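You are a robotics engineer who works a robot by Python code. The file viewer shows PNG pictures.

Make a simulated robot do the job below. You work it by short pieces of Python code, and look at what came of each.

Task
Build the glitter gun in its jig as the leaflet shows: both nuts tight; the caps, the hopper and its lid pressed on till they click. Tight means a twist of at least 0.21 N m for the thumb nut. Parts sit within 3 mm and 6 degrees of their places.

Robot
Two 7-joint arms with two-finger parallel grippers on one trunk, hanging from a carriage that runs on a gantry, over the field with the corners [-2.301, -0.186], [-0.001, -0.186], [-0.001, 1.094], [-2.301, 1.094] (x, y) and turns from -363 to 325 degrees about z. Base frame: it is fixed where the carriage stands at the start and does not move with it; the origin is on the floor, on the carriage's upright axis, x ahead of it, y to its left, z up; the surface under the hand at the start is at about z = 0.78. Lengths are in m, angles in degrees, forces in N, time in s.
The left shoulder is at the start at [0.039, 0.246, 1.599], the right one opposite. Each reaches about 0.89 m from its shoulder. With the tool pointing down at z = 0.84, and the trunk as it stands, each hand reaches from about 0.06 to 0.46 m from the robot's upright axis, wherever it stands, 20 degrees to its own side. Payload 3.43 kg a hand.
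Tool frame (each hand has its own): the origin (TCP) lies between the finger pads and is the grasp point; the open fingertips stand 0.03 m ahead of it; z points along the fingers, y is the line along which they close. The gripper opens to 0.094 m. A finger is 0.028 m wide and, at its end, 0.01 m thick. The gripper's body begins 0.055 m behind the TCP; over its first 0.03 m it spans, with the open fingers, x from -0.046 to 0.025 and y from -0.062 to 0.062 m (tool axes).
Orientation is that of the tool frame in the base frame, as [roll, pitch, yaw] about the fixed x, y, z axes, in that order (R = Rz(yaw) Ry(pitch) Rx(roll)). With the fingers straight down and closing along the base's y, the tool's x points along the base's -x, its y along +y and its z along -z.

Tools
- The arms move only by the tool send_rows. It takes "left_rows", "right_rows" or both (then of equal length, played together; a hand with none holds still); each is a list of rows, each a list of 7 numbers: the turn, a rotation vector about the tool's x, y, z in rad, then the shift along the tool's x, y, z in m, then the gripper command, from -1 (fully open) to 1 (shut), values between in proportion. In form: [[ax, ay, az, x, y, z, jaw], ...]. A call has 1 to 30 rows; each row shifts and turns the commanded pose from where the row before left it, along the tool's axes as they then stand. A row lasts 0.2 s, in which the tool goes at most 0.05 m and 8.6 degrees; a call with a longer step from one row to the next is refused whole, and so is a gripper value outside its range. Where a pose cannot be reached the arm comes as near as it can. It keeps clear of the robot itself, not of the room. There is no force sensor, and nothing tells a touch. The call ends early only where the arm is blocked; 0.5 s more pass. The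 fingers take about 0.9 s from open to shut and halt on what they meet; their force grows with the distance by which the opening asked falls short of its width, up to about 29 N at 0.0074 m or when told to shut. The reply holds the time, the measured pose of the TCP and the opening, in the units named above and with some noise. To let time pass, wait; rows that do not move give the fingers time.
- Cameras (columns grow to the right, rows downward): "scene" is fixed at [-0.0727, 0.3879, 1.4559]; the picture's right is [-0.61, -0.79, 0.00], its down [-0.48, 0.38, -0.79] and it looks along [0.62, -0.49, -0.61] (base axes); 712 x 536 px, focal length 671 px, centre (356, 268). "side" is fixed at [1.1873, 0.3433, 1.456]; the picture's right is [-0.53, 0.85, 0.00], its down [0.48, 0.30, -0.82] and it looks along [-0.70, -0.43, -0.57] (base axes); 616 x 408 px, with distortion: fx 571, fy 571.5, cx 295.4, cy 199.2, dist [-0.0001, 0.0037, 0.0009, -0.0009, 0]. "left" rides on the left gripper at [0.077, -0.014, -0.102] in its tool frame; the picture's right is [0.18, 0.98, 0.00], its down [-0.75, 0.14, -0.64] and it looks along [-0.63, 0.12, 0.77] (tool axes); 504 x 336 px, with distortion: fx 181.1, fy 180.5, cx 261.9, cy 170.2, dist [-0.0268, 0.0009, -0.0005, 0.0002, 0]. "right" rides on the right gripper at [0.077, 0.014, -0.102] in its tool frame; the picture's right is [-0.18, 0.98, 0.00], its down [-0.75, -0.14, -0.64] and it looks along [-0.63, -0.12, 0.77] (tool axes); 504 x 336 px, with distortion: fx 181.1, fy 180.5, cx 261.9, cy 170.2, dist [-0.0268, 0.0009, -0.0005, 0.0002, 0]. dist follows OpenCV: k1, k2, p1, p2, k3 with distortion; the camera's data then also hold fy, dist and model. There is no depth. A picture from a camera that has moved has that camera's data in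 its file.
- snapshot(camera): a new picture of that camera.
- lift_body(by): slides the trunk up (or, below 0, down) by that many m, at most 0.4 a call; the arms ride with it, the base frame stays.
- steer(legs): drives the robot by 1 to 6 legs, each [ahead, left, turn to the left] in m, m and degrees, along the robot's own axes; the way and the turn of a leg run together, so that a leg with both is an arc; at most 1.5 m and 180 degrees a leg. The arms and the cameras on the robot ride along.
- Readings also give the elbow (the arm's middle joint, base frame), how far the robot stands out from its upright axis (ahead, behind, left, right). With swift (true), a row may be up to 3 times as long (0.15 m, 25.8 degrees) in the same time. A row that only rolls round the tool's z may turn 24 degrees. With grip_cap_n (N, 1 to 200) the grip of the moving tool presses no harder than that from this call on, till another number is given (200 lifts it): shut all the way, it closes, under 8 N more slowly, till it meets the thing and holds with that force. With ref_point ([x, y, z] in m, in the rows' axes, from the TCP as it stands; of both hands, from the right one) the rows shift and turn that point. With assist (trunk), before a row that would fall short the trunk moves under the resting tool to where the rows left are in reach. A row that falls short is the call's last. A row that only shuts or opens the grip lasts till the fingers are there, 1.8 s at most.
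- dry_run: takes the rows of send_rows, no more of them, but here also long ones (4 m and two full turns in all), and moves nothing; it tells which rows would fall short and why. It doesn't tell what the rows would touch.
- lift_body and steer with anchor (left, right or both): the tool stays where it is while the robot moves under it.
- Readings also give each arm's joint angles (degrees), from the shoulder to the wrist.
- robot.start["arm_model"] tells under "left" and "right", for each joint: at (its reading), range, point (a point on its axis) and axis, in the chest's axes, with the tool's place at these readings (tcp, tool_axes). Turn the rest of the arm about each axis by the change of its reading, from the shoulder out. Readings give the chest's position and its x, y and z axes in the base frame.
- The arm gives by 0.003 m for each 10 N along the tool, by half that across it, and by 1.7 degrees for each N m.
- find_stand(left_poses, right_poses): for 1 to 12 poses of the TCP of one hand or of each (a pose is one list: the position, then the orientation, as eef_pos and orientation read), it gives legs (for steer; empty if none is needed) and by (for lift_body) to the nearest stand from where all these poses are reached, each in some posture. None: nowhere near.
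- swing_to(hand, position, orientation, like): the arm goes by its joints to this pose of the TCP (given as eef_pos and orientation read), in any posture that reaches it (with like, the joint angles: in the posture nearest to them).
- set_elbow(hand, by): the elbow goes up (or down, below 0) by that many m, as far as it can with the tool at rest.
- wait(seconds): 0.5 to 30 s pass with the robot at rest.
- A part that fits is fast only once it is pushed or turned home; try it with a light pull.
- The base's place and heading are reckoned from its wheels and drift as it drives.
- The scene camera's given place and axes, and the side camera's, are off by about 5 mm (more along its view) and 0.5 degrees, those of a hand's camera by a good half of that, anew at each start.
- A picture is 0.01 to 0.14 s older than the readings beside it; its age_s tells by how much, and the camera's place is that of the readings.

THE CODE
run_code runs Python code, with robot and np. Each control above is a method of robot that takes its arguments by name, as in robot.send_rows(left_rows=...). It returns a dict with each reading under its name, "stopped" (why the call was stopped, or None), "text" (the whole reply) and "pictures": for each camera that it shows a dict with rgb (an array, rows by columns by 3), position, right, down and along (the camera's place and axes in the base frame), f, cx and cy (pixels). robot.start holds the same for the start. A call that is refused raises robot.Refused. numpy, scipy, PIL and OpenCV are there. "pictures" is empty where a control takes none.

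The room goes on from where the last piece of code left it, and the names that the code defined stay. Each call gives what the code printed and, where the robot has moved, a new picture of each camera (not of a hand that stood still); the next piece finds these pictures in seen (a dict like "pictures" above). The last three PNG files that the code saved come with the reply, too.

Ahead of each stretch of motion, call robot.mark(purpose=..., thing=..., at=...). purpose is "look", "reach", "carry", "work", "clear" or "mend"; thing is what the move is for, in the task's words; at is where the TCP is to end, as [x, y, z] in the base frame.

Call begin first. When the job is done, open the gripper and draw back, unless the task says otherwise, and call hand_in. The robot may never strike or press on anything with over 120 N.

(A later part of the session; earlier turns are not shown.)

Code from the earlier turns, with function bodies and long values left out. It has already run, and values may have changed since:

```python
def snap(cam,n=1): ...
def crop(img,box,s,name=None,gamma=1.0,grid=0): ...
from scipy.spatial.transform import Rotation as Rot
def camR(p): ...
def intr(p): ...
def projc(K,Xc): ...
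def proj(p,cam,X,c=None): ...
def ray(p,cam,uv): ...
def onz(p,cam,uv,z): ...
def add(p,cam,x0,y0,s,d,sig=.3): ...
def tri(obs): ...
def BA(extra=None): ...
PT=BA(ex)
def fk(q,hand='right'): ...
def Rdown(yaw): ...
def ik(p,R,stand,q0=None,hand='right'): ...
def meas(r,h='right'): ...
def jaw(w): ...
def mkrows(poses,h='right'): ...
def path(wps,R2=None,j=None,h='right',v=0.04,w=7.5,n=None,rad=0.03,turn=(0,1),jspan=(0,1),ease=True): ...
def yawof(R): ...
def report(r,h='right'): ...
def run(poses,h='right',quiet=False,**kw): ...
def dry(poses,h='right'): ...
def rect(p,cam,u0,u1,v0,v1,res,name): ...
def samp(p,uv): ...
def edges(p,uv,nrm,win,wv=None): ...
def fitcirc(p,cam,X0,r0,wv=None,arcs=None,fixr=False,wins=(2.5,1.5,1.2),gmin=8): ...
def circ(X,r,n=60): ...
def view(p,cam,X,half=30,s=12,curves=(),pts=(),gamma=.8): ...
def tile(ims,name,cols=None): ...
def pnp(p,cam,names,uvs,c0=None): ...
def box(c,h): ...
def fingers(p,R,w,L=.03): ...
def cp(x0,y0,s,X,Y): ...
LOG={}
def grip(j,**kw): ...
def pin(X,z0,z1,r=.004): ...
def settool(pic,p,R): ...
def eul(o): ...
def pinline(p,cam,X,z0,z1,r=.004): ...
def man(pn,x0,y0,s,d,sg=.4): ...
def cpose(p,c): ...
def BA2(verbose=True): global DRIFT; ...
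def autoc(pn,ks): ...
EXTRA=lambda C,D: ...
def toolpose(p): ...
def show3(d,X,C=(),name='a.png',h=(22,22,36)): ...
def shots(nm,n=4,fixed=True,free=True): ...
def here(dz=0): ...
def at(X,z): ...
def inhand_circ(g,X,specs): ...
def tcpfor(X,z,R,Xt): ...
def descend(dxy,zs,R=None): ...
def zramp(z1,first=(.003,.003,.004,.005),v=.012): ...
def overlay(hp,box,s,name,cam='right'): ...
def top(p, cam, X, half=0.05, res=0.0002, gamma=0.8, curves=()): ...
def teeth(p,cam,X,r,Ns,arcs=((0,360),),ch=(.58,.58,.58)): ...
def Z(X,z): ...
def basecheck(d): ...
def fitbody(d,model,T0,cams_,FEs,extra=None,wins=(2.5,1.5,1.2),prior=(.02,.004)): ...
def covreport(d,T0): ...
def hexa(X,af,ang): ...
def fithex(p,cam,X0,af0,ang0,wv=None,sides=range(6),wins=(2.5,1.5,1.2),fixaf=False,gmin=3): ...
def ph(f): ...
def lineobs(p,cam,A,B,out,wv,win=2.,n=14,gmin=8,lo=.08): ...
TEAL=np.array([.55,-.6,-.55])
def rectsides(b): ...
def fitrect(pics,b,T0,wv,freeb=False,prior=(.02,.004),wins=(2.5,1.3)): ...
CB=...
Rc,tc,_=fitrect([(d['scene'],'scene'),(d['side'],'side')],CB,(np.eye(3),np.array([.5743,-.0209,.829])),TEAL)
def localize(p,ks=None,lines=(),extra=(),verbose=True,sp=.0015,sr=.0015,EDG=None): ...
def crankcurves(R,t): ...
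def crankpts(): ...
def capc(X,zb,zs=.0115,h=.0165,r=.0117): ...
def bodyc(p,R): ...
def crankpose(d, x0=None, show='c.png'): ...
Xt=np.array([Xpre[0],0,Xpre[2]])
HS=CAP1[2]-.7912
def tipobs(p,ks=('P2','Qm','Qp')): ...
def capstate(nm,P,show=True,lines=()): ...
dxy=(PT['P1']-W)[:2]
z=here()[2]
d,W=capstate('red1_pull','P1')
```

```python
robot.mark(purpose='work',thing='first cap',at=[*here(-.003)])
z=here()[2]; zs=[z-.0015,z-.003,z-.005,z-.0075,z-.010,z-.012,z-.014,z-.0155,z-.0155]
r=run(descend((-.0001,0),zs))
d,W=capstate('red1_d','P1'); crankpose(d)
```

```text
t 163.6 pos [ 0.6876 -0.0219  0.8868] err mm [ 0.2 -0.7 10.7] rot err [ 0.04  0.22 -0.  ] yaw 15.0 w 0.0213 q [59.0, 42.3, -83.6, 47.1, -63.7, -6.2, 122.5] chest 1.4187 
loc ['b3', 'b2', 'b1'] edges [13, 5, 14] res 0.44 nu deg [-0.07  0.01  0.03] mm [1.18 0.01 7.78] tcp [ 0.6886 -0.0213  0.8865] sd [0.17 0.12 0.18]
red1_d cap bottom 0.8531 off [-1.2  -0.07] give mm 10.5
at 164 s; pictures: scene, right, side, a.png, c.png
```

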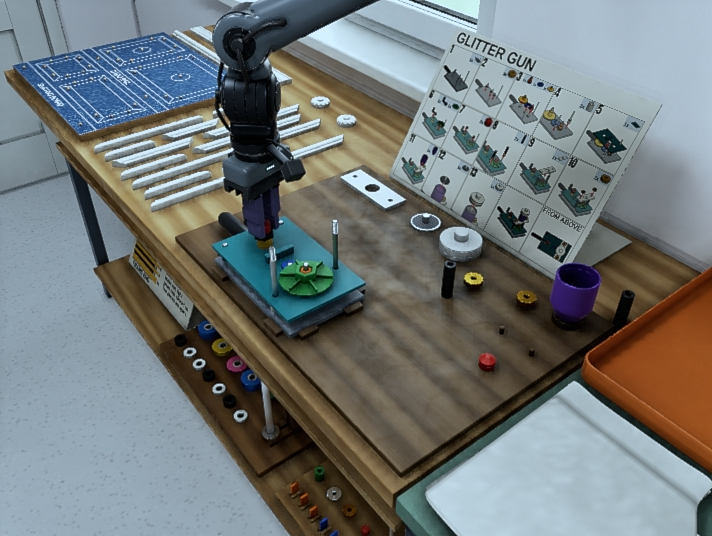

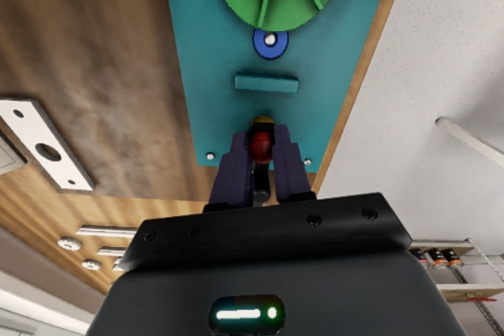

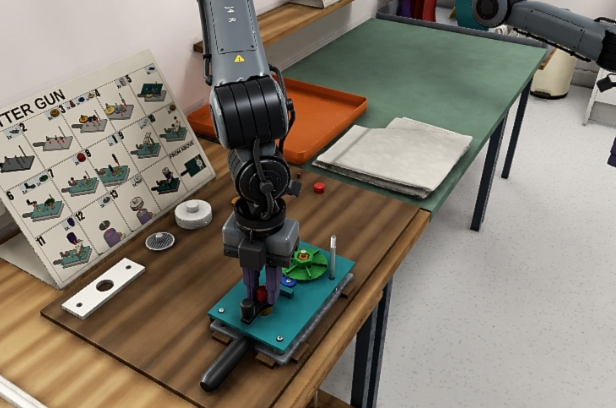

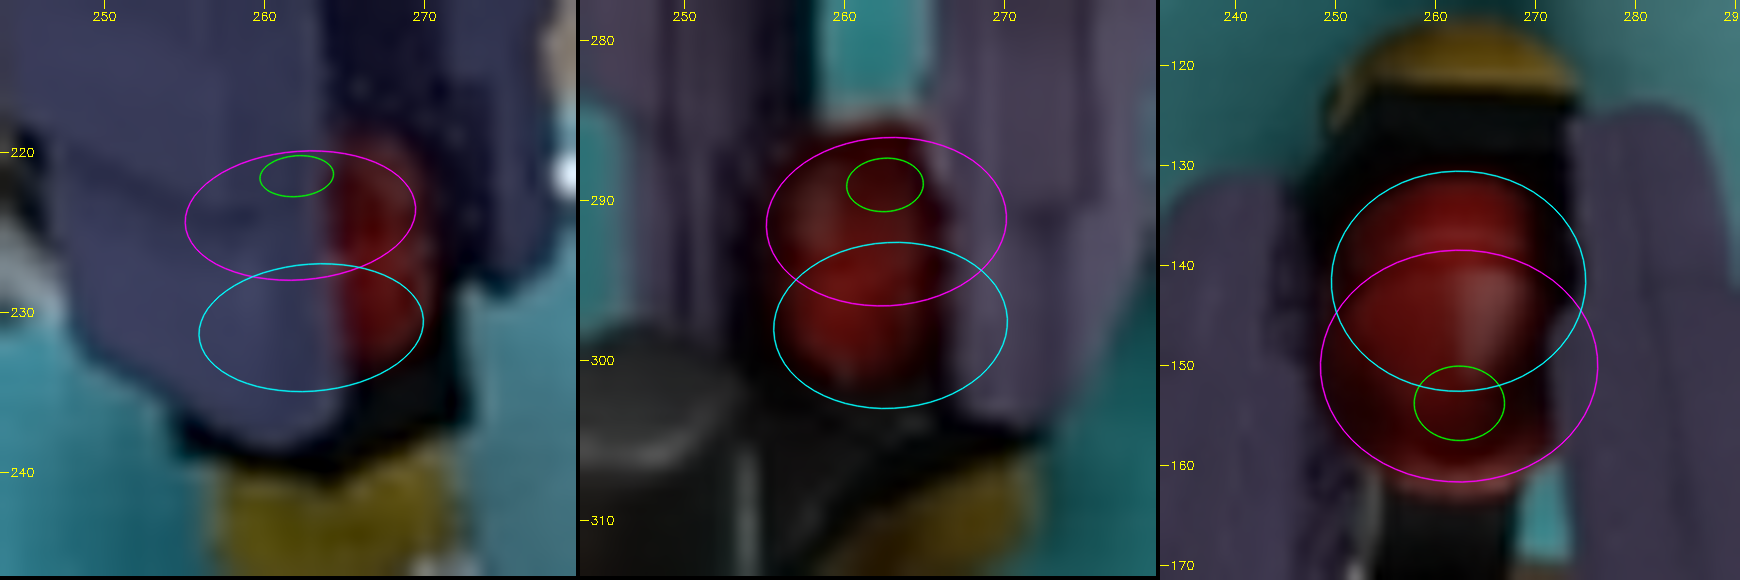

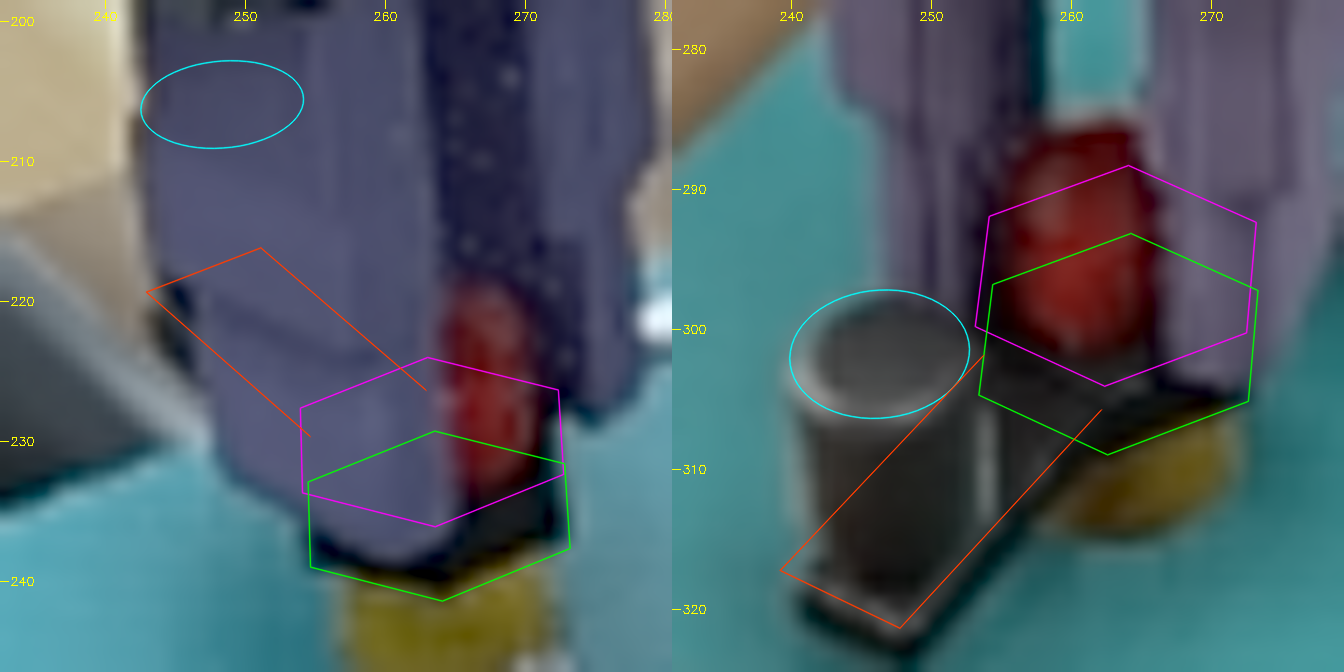

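```python
Xt[2]-=.0026
z=here()[2]
r=run(descend((0,0),[z+.004,z+.008,z+.011,z+.0128]))
d,W=capstate('red1_pull2','P1'); crankpose(d)
fitrect([(d['scene'],'scene'),(d['side'],'side')],CB,(Rc,tc),TEAL);
```

```text
t 164.8 pos [ 0.6871 -0.0221  0.8908] err mm [-0.3 -0.9  1.9] rot err [-0.07 -0.12 -0.  ] yaw 15.0 w 0.0213 q [60.2, 43.0, -86.1, 48.8, -63.2, -5.3, 124.3] chest 1.4198 
loc ['b3', 'b2', 'b1'] edges [13, 5, 14] res 0.26 nu deg [ 0.02  0.   -0.04] mm [ 0.39 -0.01  0.57] tcp [ 0.6877 -0.0214  0.8899] sd [0.25 0.11 0.17]
red1_pull2 cap bottom 0.8591 off [-0.41  0.01] give mm 1.1
rect n 94 med res 0.36 t [ 0.5739 -0.021   0.8287] rot [ 0.04  0.02 -0.28] [-0.055   0.1652 -0.068   0.0683]
at 165 s; pictures: scene, right, side, a.png, c.png
```

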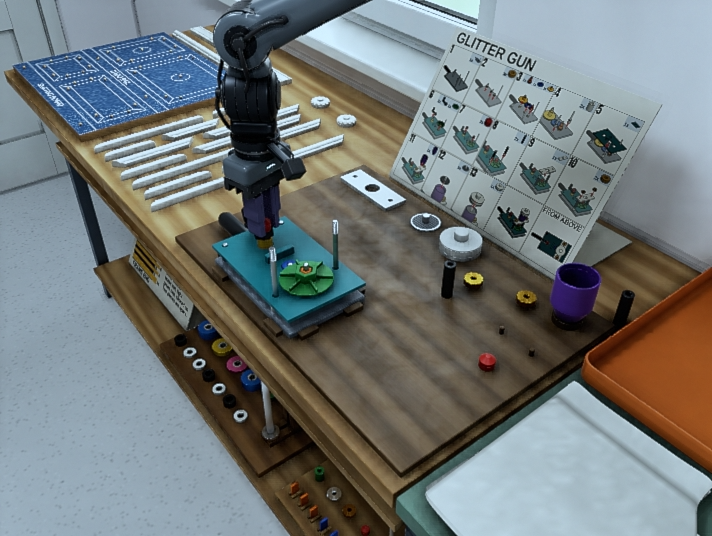

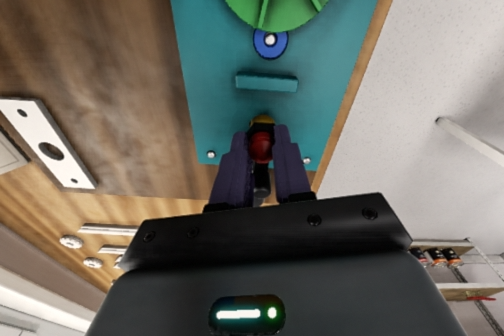

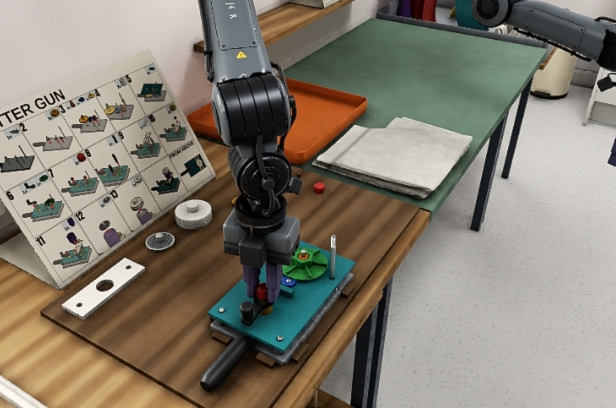

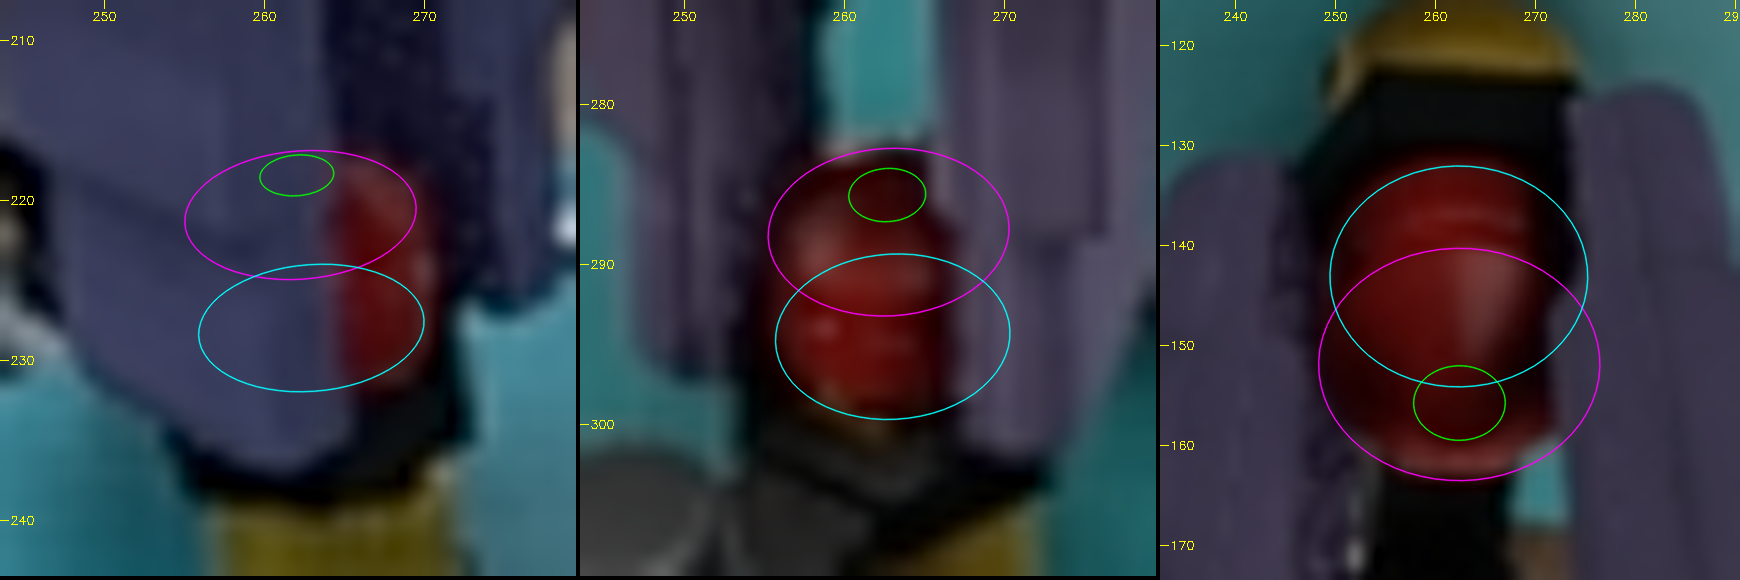

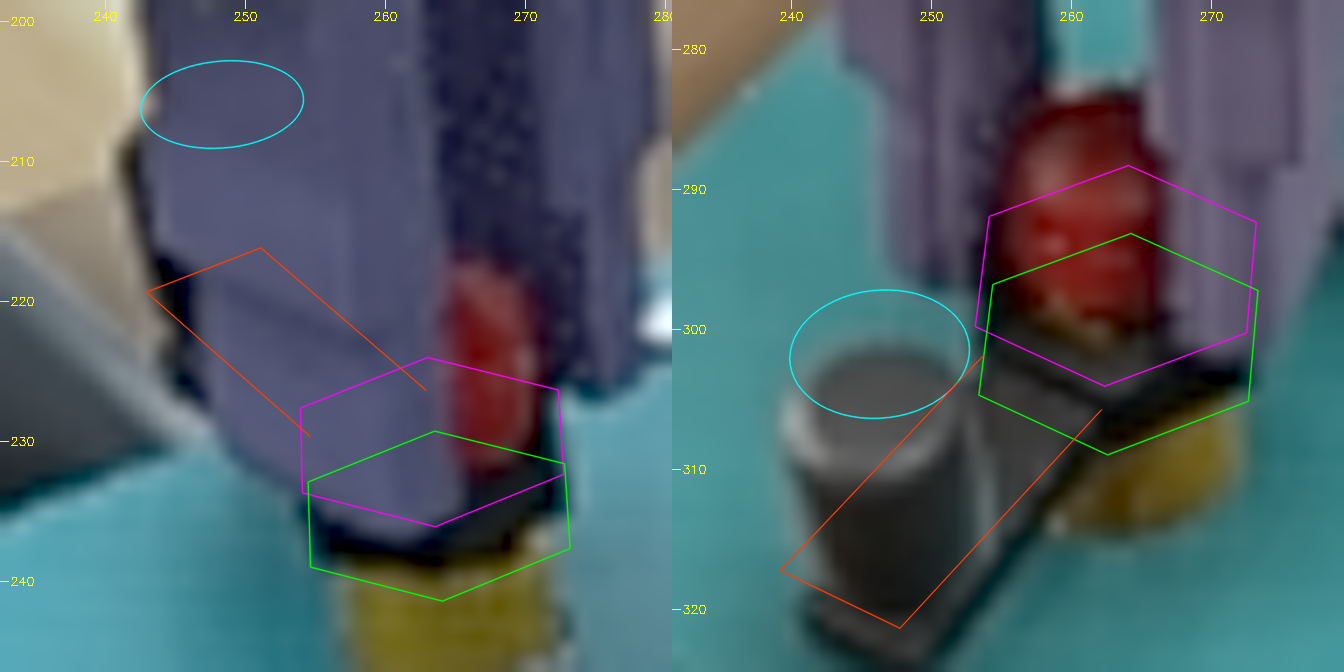

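```python
d,W=capstate('red1_now','P1')
from PIL import Image
Image.fromarray(d['scene']['rgb'].astype(np.uint8)).resize((1424,1072),Image.LANCZOS).save('b.png')
Image.fromarray(d['side']['rgb'].astype(np.uint8)).resize((1232,816),Image.LANCZOS).save('c.png')
```

```text
loc ['b3', 'b2', 'b1'] edges [13, 5, 14] res 0.26 nu deg [ 0.01  0.01 -0.04] mm [ 0.43 -0.02  0.56] tcp [ 0.6877 -0.0214  0.8899] sd [0.25 0.1  0.17]
red1_now cap bottom 0.8591 off [-0.45  0.02] give mm 1.0
at 165 s; pictures: a.png, b.png, c.png
```

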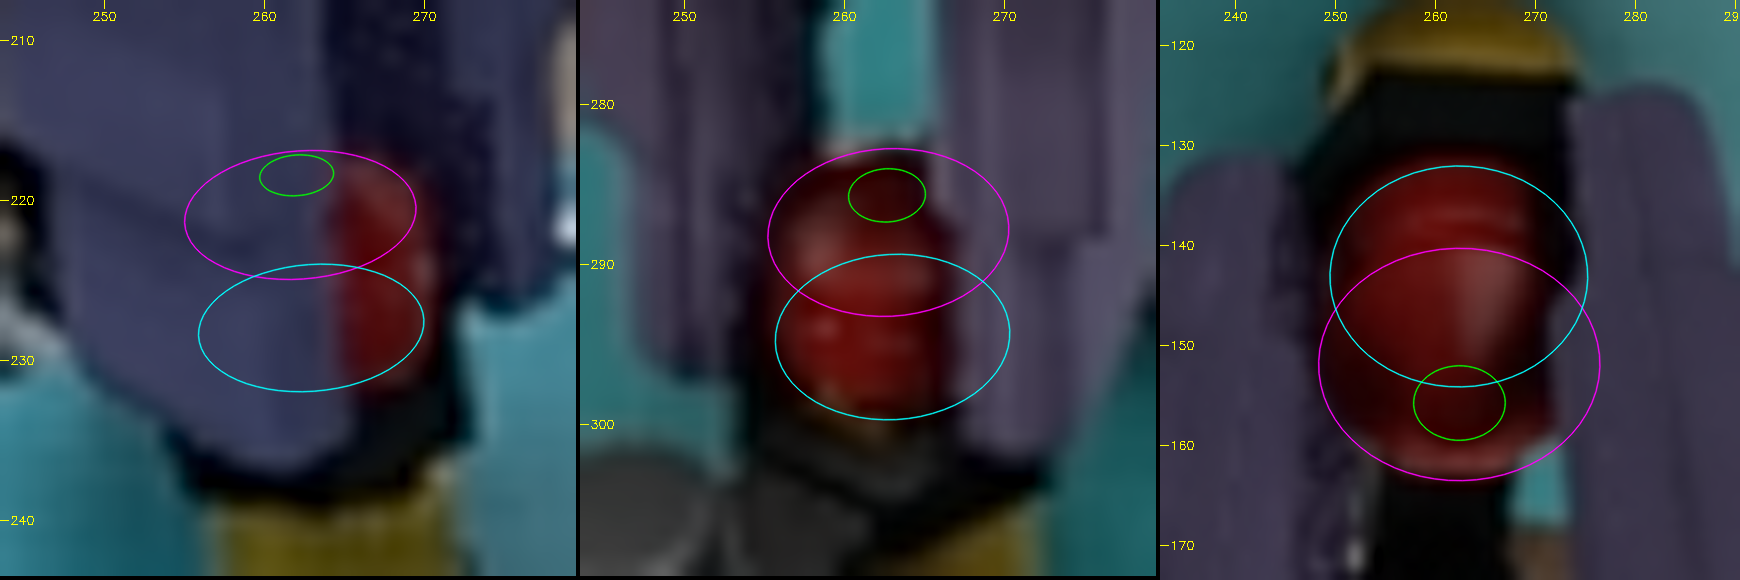

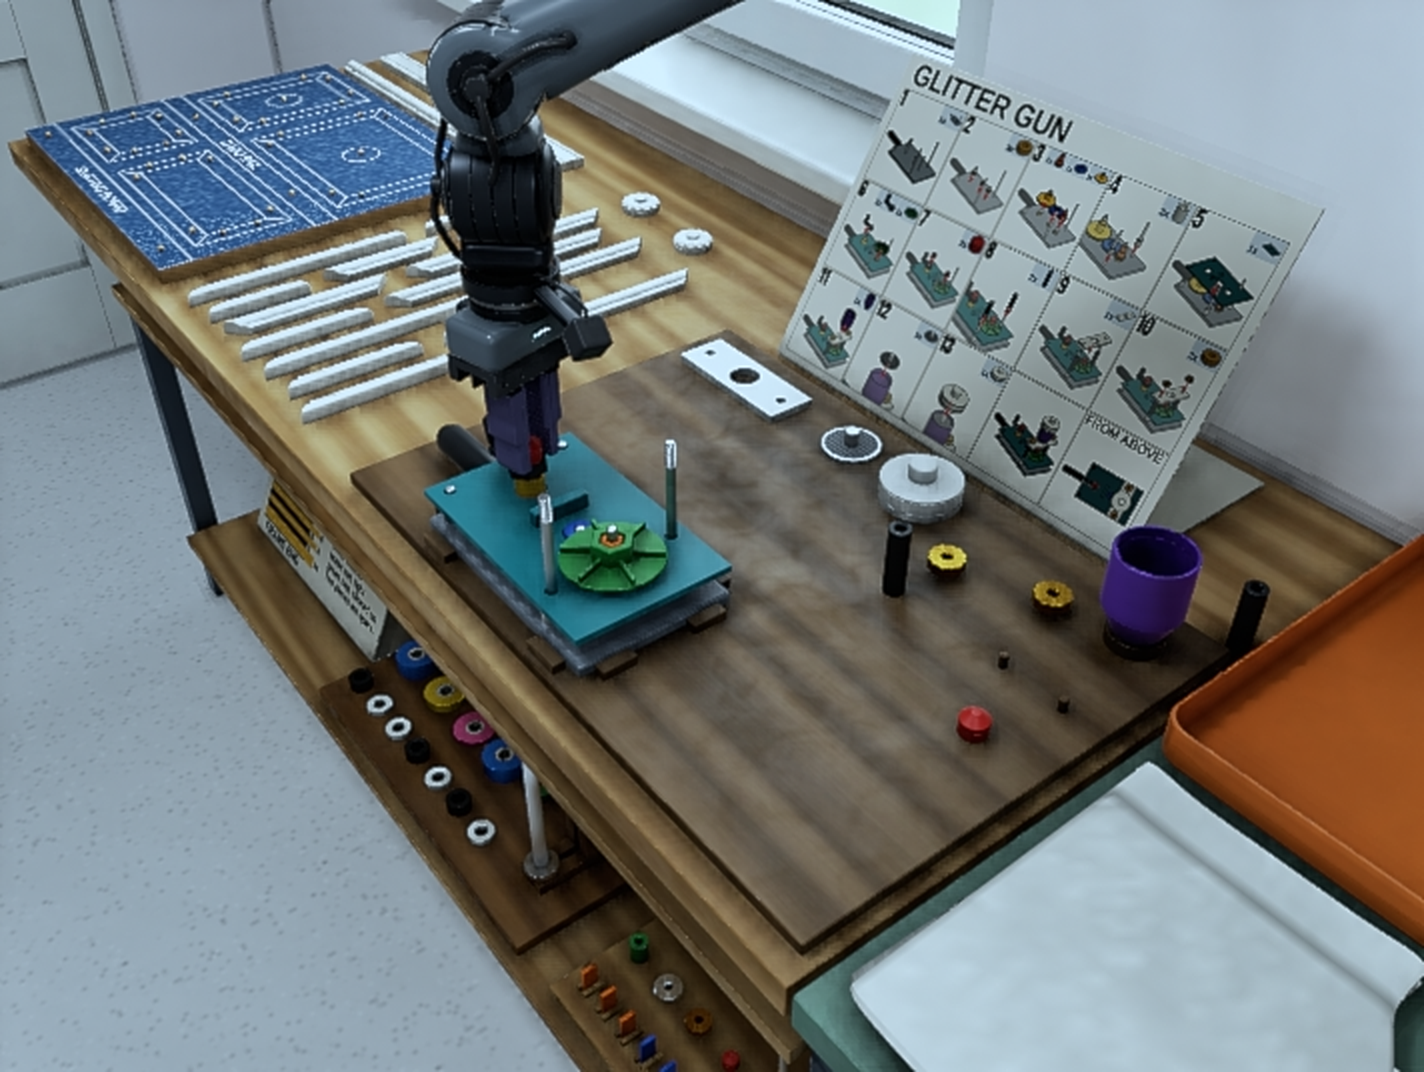

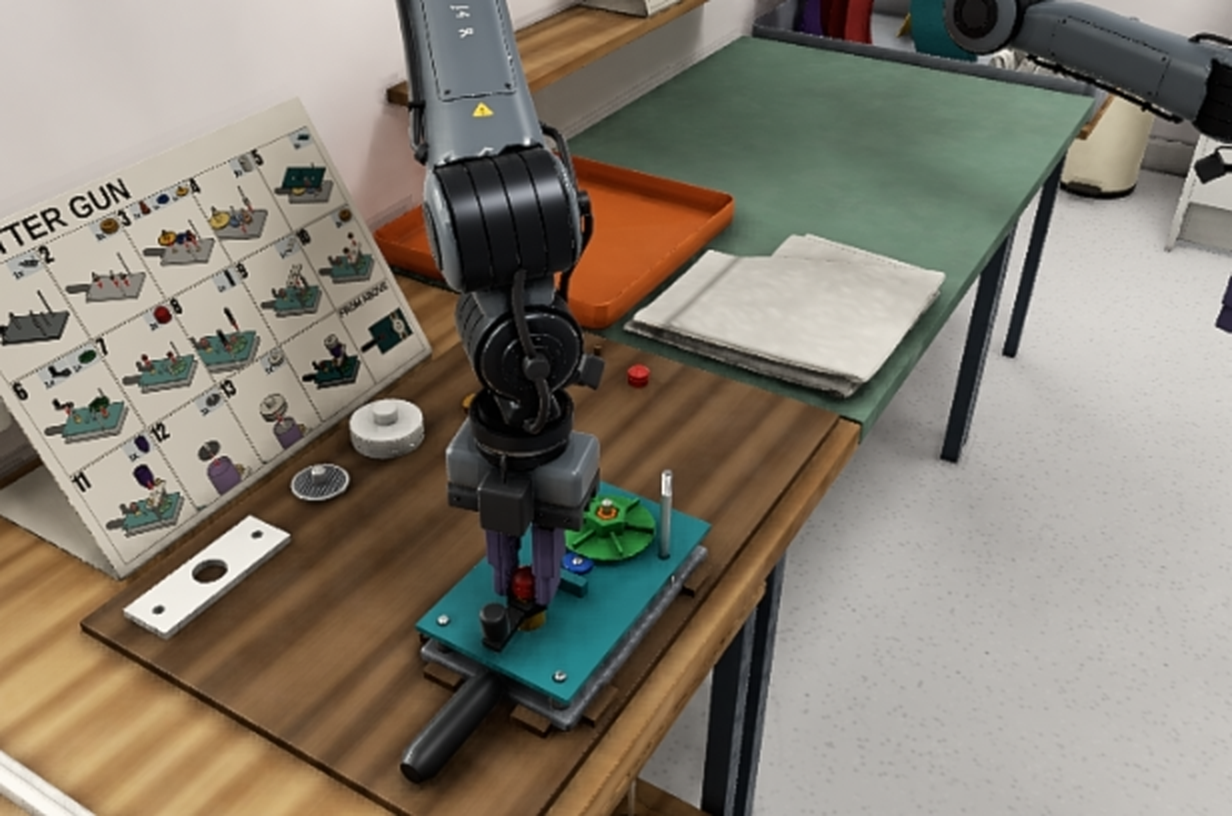

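```python
for k in ['red1_grip','red1_over','red1_a','red1_b','red1_c','red1_pull','red1_d','red1_pull2','red1_now']:
    d=LOG[k]; p,R=meas(d['r']); tp,tR=toolpose(d['right'])
    print(k,'cmd',d['cmd'][0].round(4),'meas',p.round(4),'vis',tp.round(4),'dz meas %.1f vis %.1f'%((p[2]-d['cmd'][0][2])*1e3,(tp[2]-d['cmd'][0][2])*1e3),'tilt',np.degrees(Rot.from_matrix(R@d['cmd'][1].T).as_rotvec()).round(2))
print(LOG['red1_now']['r'])
ims=[]
for k in ['red1_over','red1_a','red1_b','red1_c','red1_pull','red1_d','red1_pull2']:
    ims.append(view(LOG[k]['side'],'side',PT['P1']+[0.01,0,-.008],28,8))
tile(ims,'a.png',cols=4)
ims=[]
for k in ['red1_over','red1_a','red1_b','red1_c','red1_pull','red1_d','red1_pull2']:
    ims.append(view(LOG[k]['scene'],'scene',PT['P1']+[0.0,0,-.008],28,8))
tile(ims,'b.png',cols=4)
ims=[]
for k in ['red1_over','red1_a','red1_b','red1_c','red1_pull','red1_d','red1_pull2']:
    ims.append(crop(LOG[k]['right']['rgbf'],(222,100,302,180),5.6,None,.7))
tile(ims,'c.png',cols=4)
```

```text
red1_grip cmd [ 0.5435 -0.1172  0.8245] meas [ 0.543  -0.1176  0.8256] vis [ 0.5435 -0.1174  0.8246] dz meas 1.1 vis 0.1 tilt [-0.   0.1 -0.1]
red1_over cmd [ 0.6873 -0.0214  0.902 ] meas [ 0.6861 -0.0223  0.9026] vis [ 0.686  -0.0216  0.9026] dz meas 0.6 vis 0.7 tilt [-0.17 -0.15  0.1 ]
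red1_a cmd [ 0.6882 -0.0213  0.8978] meas [ 0.6892 -0.0208  0.8989] vis [ 0.6883 -0.0216  0.8987] dz meas 1.1 vis 0.9 tilt [-0.17 -0.15  0.1 ]
red1_b cmd [ 0.6875 -0.0212  0.8908] meas [ 0.6867 -0.0226  0.8921] vis [ 0.6876 -0.0217  0.8914] dz meas 1.3 vis 0.7 tilt [-0.17 -0.15  0.1 ]
red1_c cmd [ 0.6875 -0.0212  0.8818] meas [ 0.6878 -0.0213  0.889 ] vis [ 0.6878 -0.0215  0.8891] dz meas 7.2 vis 7.3 tilt [-0.1  -0.03 -0.1 ]
red1_pull cmd [ 0.6875 -0.0212  0.8916] meas [ 0.6886 -0.0215  0.8944] vis [ 0.6872 -0.0214  0.8927] dz meas 2.8 vis 1.1 tilt [-0.07 -0.12 -0.1 ]
red1_d cmd [ 0.6874 -0.0212  0.8761] meas [ 0.6876 -0.0219  0.8868] vis [ 0.6886 -0.0213  0.8865] dz meas 10.7 vis 10.5 tilt [ 0.04  0.22 -0.  ]
red1_pull2 cmd [ 0.6874 -0.0212  0.8889] meas [ 0.6871 -0.0221  0.8908] vis [ 0.6877 -0.0214  0.8899] dz meas 1.9 vis 1.1 tilt [-0.07 -0.12 -0.  ]
red1_now cmd [ 0.6874 -0.0212  0.8889] meas [ 0.6871 -0.0221  0.8908] vis [ 0.6877 -0.0214  0.8899] dz meas 1.9 vis 1.0 tilt [-0.07 -0.12 -0.  ]
{'stopped': None, 'text': "t: 164.8\nleft_eef_pos: [-0.0746, 0.3908, 0.8699]\nleft_orientation: [-179.9, 0.1, -109.9]\nleft_gripper_width: 0.0939\nleft_joint angles: [-16.9, -8.7, 26.1, 109.4, 5.2, -90.4, -8.0]\nleft_elbow: [-0.1765, 0.0418, 1.0872]\nright_eef_pos: [0.6871, -0.0221, 0.8908]\nright_orientation: [-179.9, 0.1, -165.0]\nright_gripper_width: 0.0213\nright_joint angles: [60.2, 43.0, -86.1, 48.8, -63.2, -5.3, 124.3]\nright_elbow: [0.5126, -0.2059, 1.2885]\nright joints allow a turn about the tool's z of: [60.0, -330.0]\ntrunk travel left (down, up): [-0.572, 0.209]\nrobot x, y, heading: [-0.0025, -0.0816, 45.4]\nstands out: [0.575, 0.102, 0.444, 0.522]\nchest position: [-0.0043, -0.0806, 1.4198]\nchest axes: [[0.7013, 0.7128, 0.0001], [-0.7128, 0.7013, 0.0], [-0.0001,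 0.0, 1.0]]", 't': 164.8, 'left_eef_pos': [-0.0746, 0.3908, 0.8699], 'left_orientation': [-179.9, 0.1, -109.9], 'left_gripper_width': 0.0939, 'left_joint angles': [-16.9, -8.7, 26.1, 109.4, 5.2, -90.4, -8.0], 'left_elbow': [-0.1765, 0.0418, 1.0872], 'right_eef_pos': [0.6871, -0.0221, 0.8908], 'right_orientation': [-179.9, 0.1, -165.0], 'right_gripper_width': 0.0213, 'right_joint angles': [60.2, 43.0, -86.1, 48.8, -63.2, -5.3, 124.3], 'right_elbow': [0.5126, -0.2059, 1.2885], "right joints allow a turn about the tool's z of": [60.0, -330.0], 'trunk travel left (down, up)': [-0.572, 0.209], 'robot x, y, heading': [-0.0025, -0.0816, 45.4], 'stands out': [0.575, 0.102, 0.444, 0.522], 'chest position': [-0.0043, -0.0806, 1.4198], 'chest axes': [[0.7013, 0.7128, 0.0001], [-0.7128, 0.7013, 0.0], [-0.0001, 0.0, 1.0]]}
at 165 s; pictures: a.png, b.png, c.png
```

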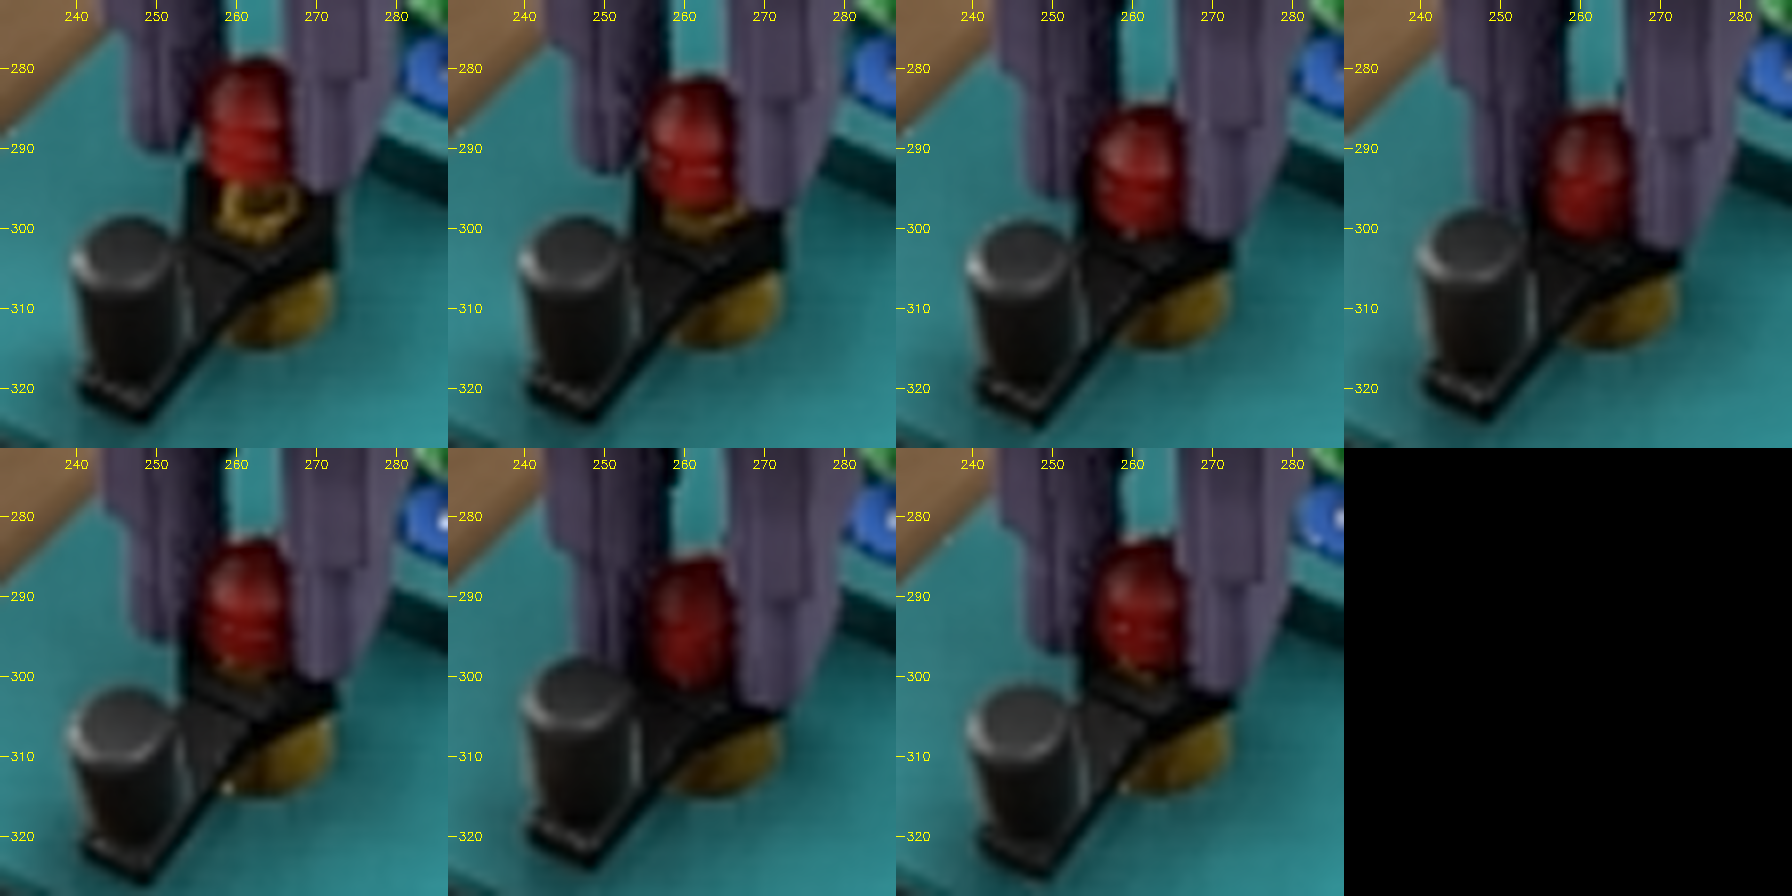

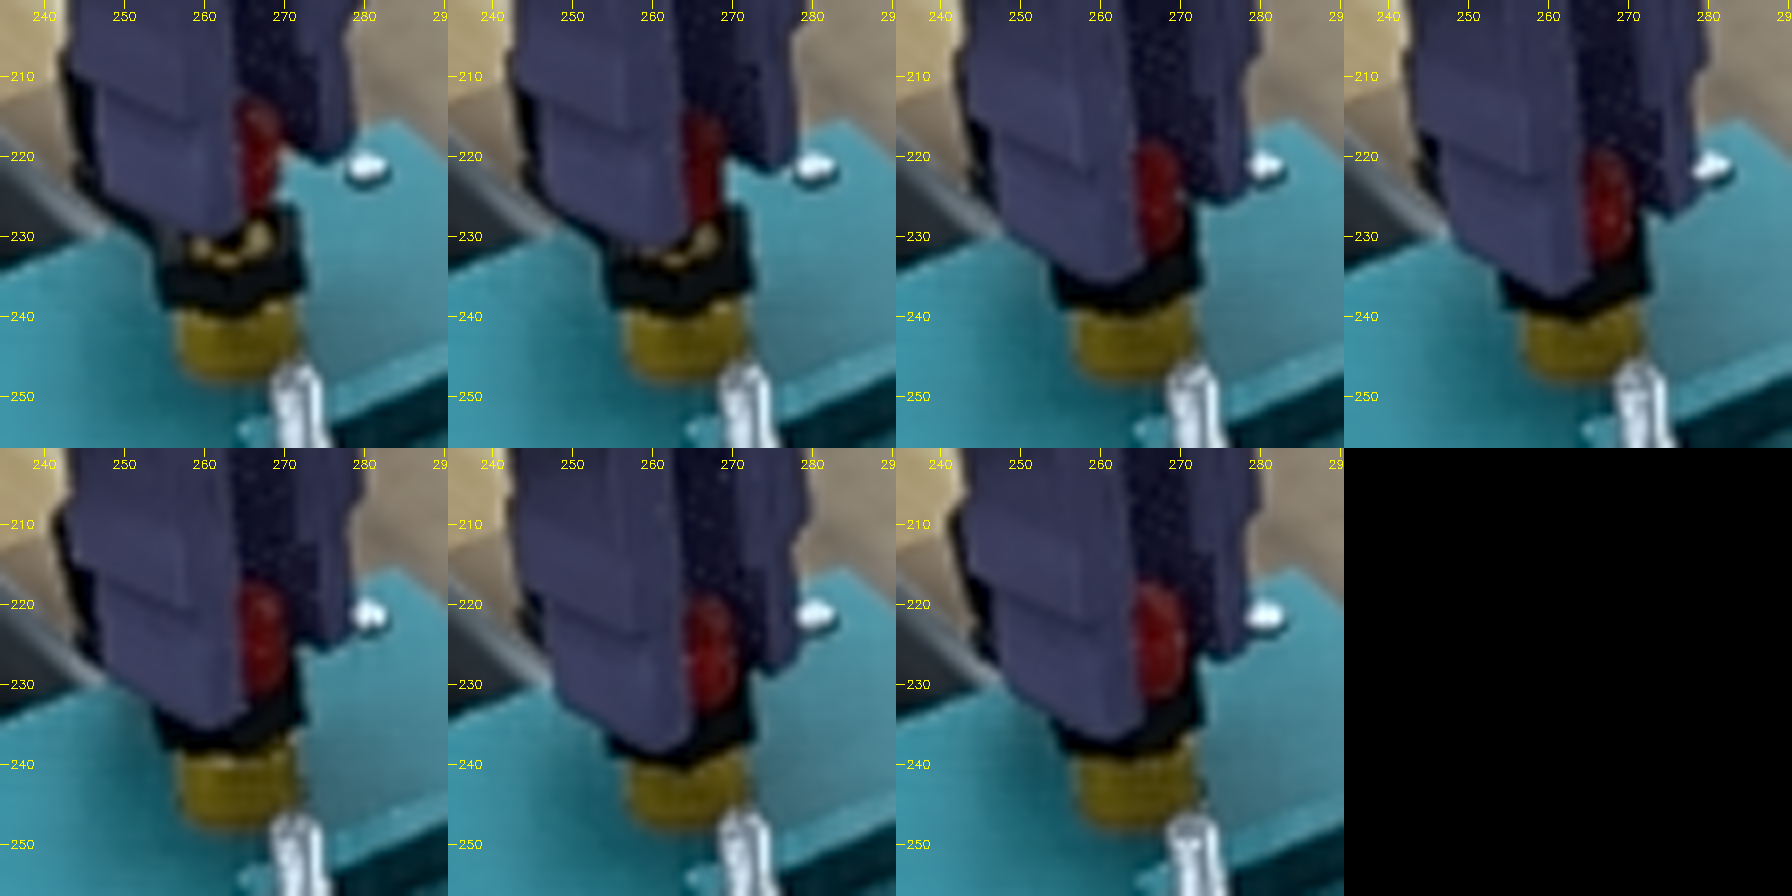

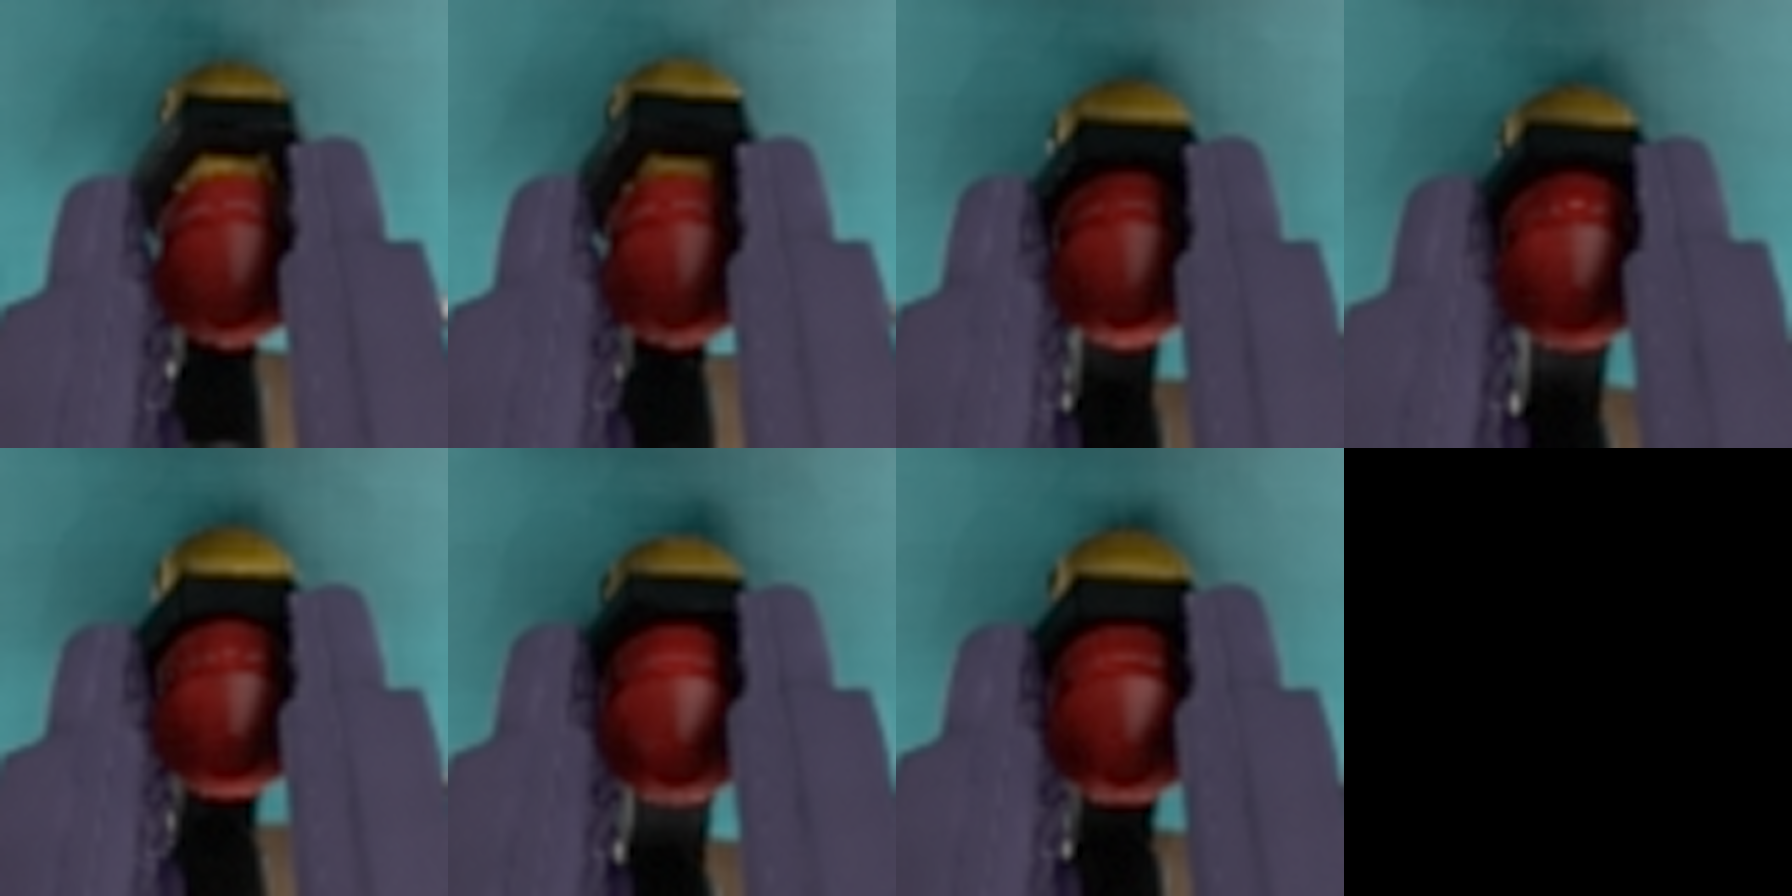

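```python
robot.mark(purpose='mend',thing='red cap',at=[0.6872,-0.0212,0.897])
r=run(path([[0.6872,-0.0212,0.897]],n=3))
d,W=capstate('red1_clear','P1')
try: crankpose(d)
except Exception as e: print(e)
```

```text
t 166.0 pos [ 0.6855 -0.0221  0.8978] err mm [-1.7 -0.9  0.8] rot err [-0.07 -0.12 -0.  ] yaw 15.0 w 0.0213 q [60.6, 44.2, -85.6, 50.8, -64.1, -5.9, 125.0] chest 1.4198 
loc ['b3', 'b2', 'b1'] edges [13, 6, 14] res 0.35 nu deg [ 0.04  0.02 -0.  ] mm [ 0.22 -0.53  0.92] tcp [ 0.687  -0.022   0.8981] sd [0.29 0.13 0.2 ]
red1_clear cap bottom 0.8673 off [0.3  0.55] give mm 1.1
at 166 s; pictures: scene, right, side, a.png, c.png
```

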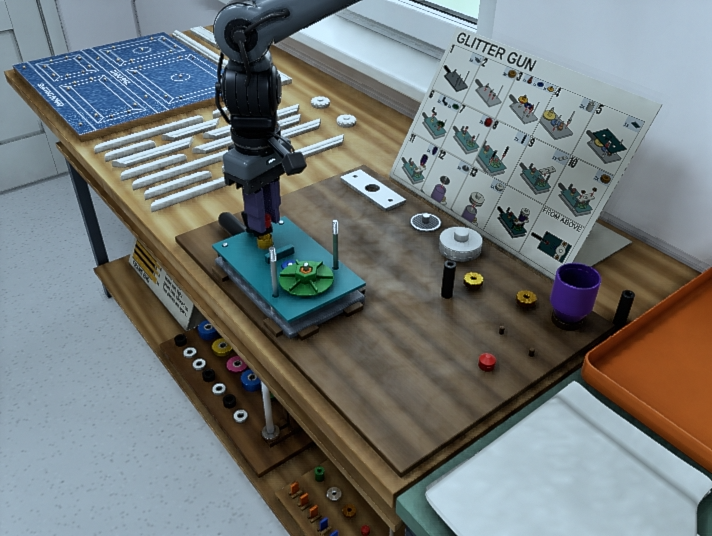

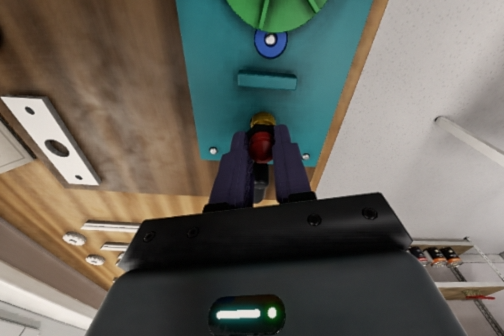

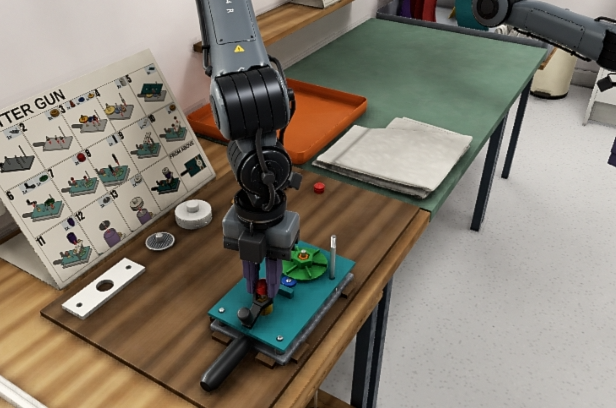

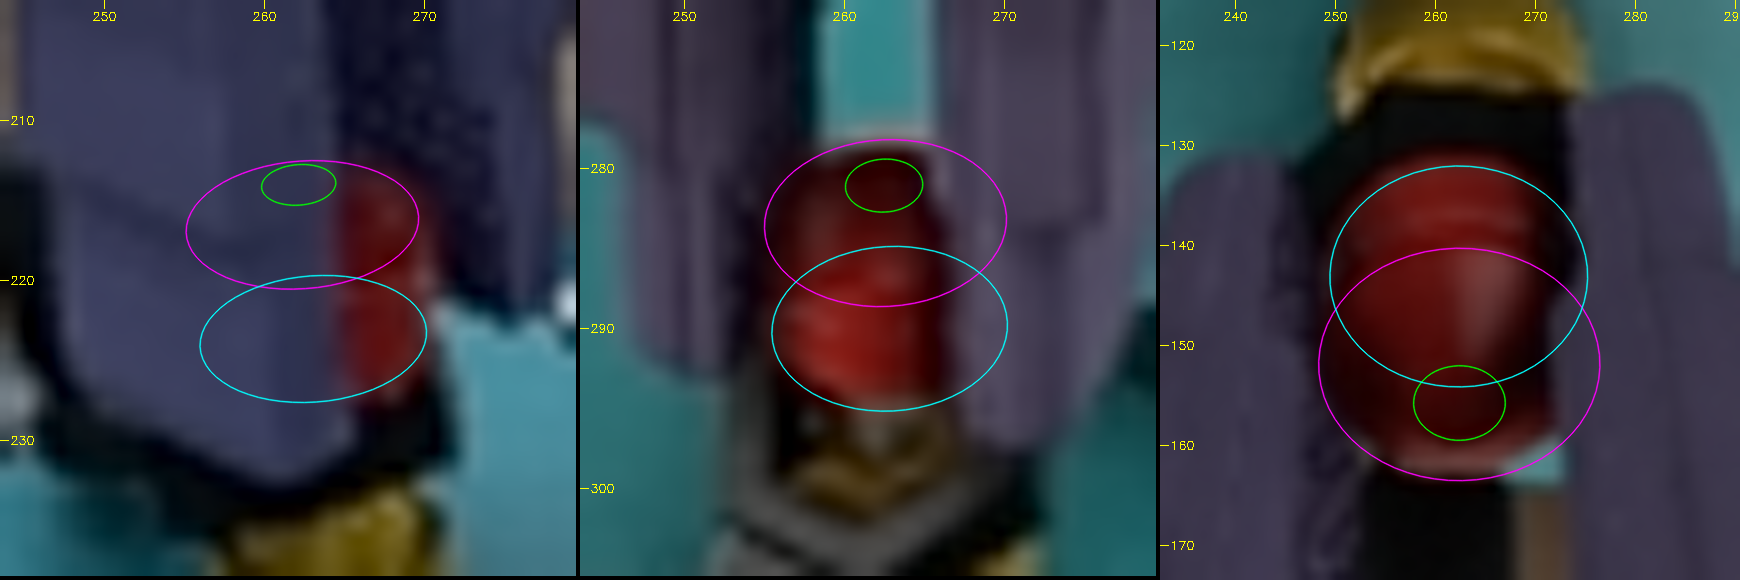

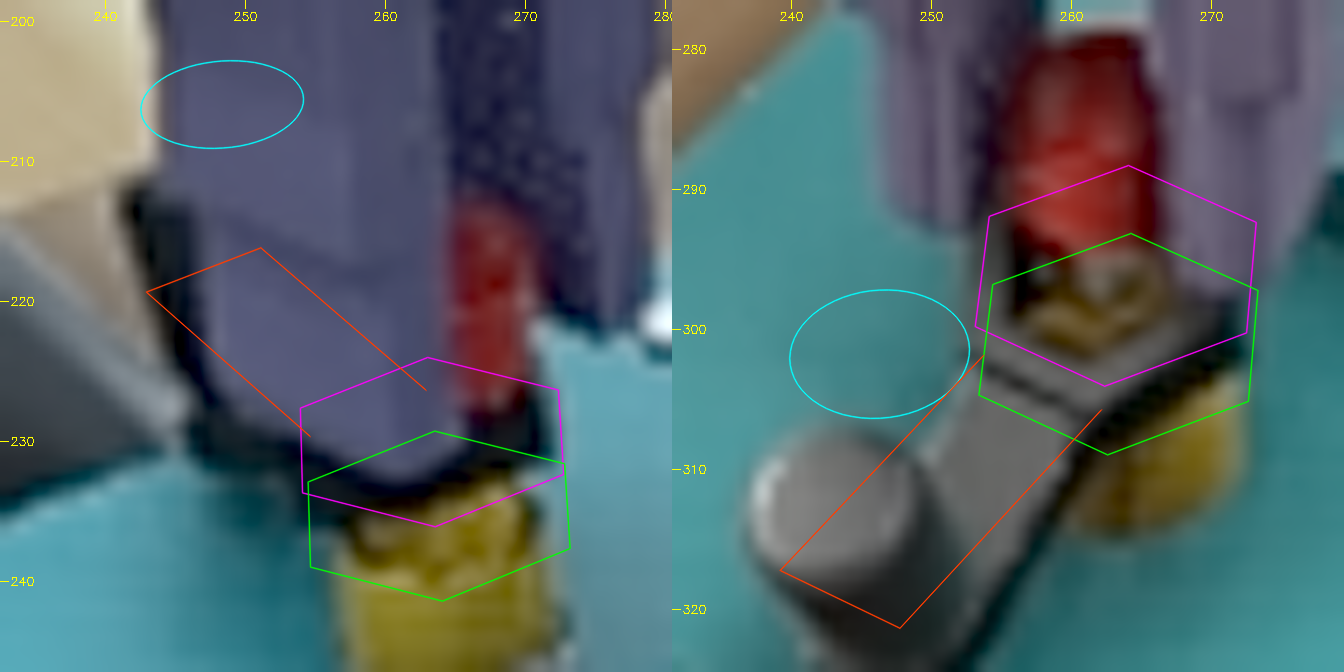

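```python
robot.mark(purpose='work',thing='red cap',at=[0.6872,-0.0211,0.880])
r=run(descend([0,.0001],[.895,.893,.891,.889,.8875]))
d,W=capstate('red1_e','P1'); crankpose(d)
```

```text
t 167.6 pos [ 0.6869 -0.0215  0.8886] err mm [-0.3 -0.4  1.1] rot err [-0.04 -0.22 -0.  ] yaw 15.0 w 0.0213 q [59.9, 43.1, -85.8, 48.9, -63.0, -5.5, 124.1] chest 1.4198 
loc ['b3', 'b2', 'b1'] edges [13, 5, 14] res 0.43 nu deg [ 0.04  0.07 -0.01] mm [ 0.51 -0.5   0.78] tcp [ 0.6876 -0.0217  0.8886] sd [0.35 0.13 0.19]
red1_e cap bottom 0.8577 off [-0.35  0.3 ] give mm 1.1
at 168 s; pictures: scene, right, side, a.png, c.png
```

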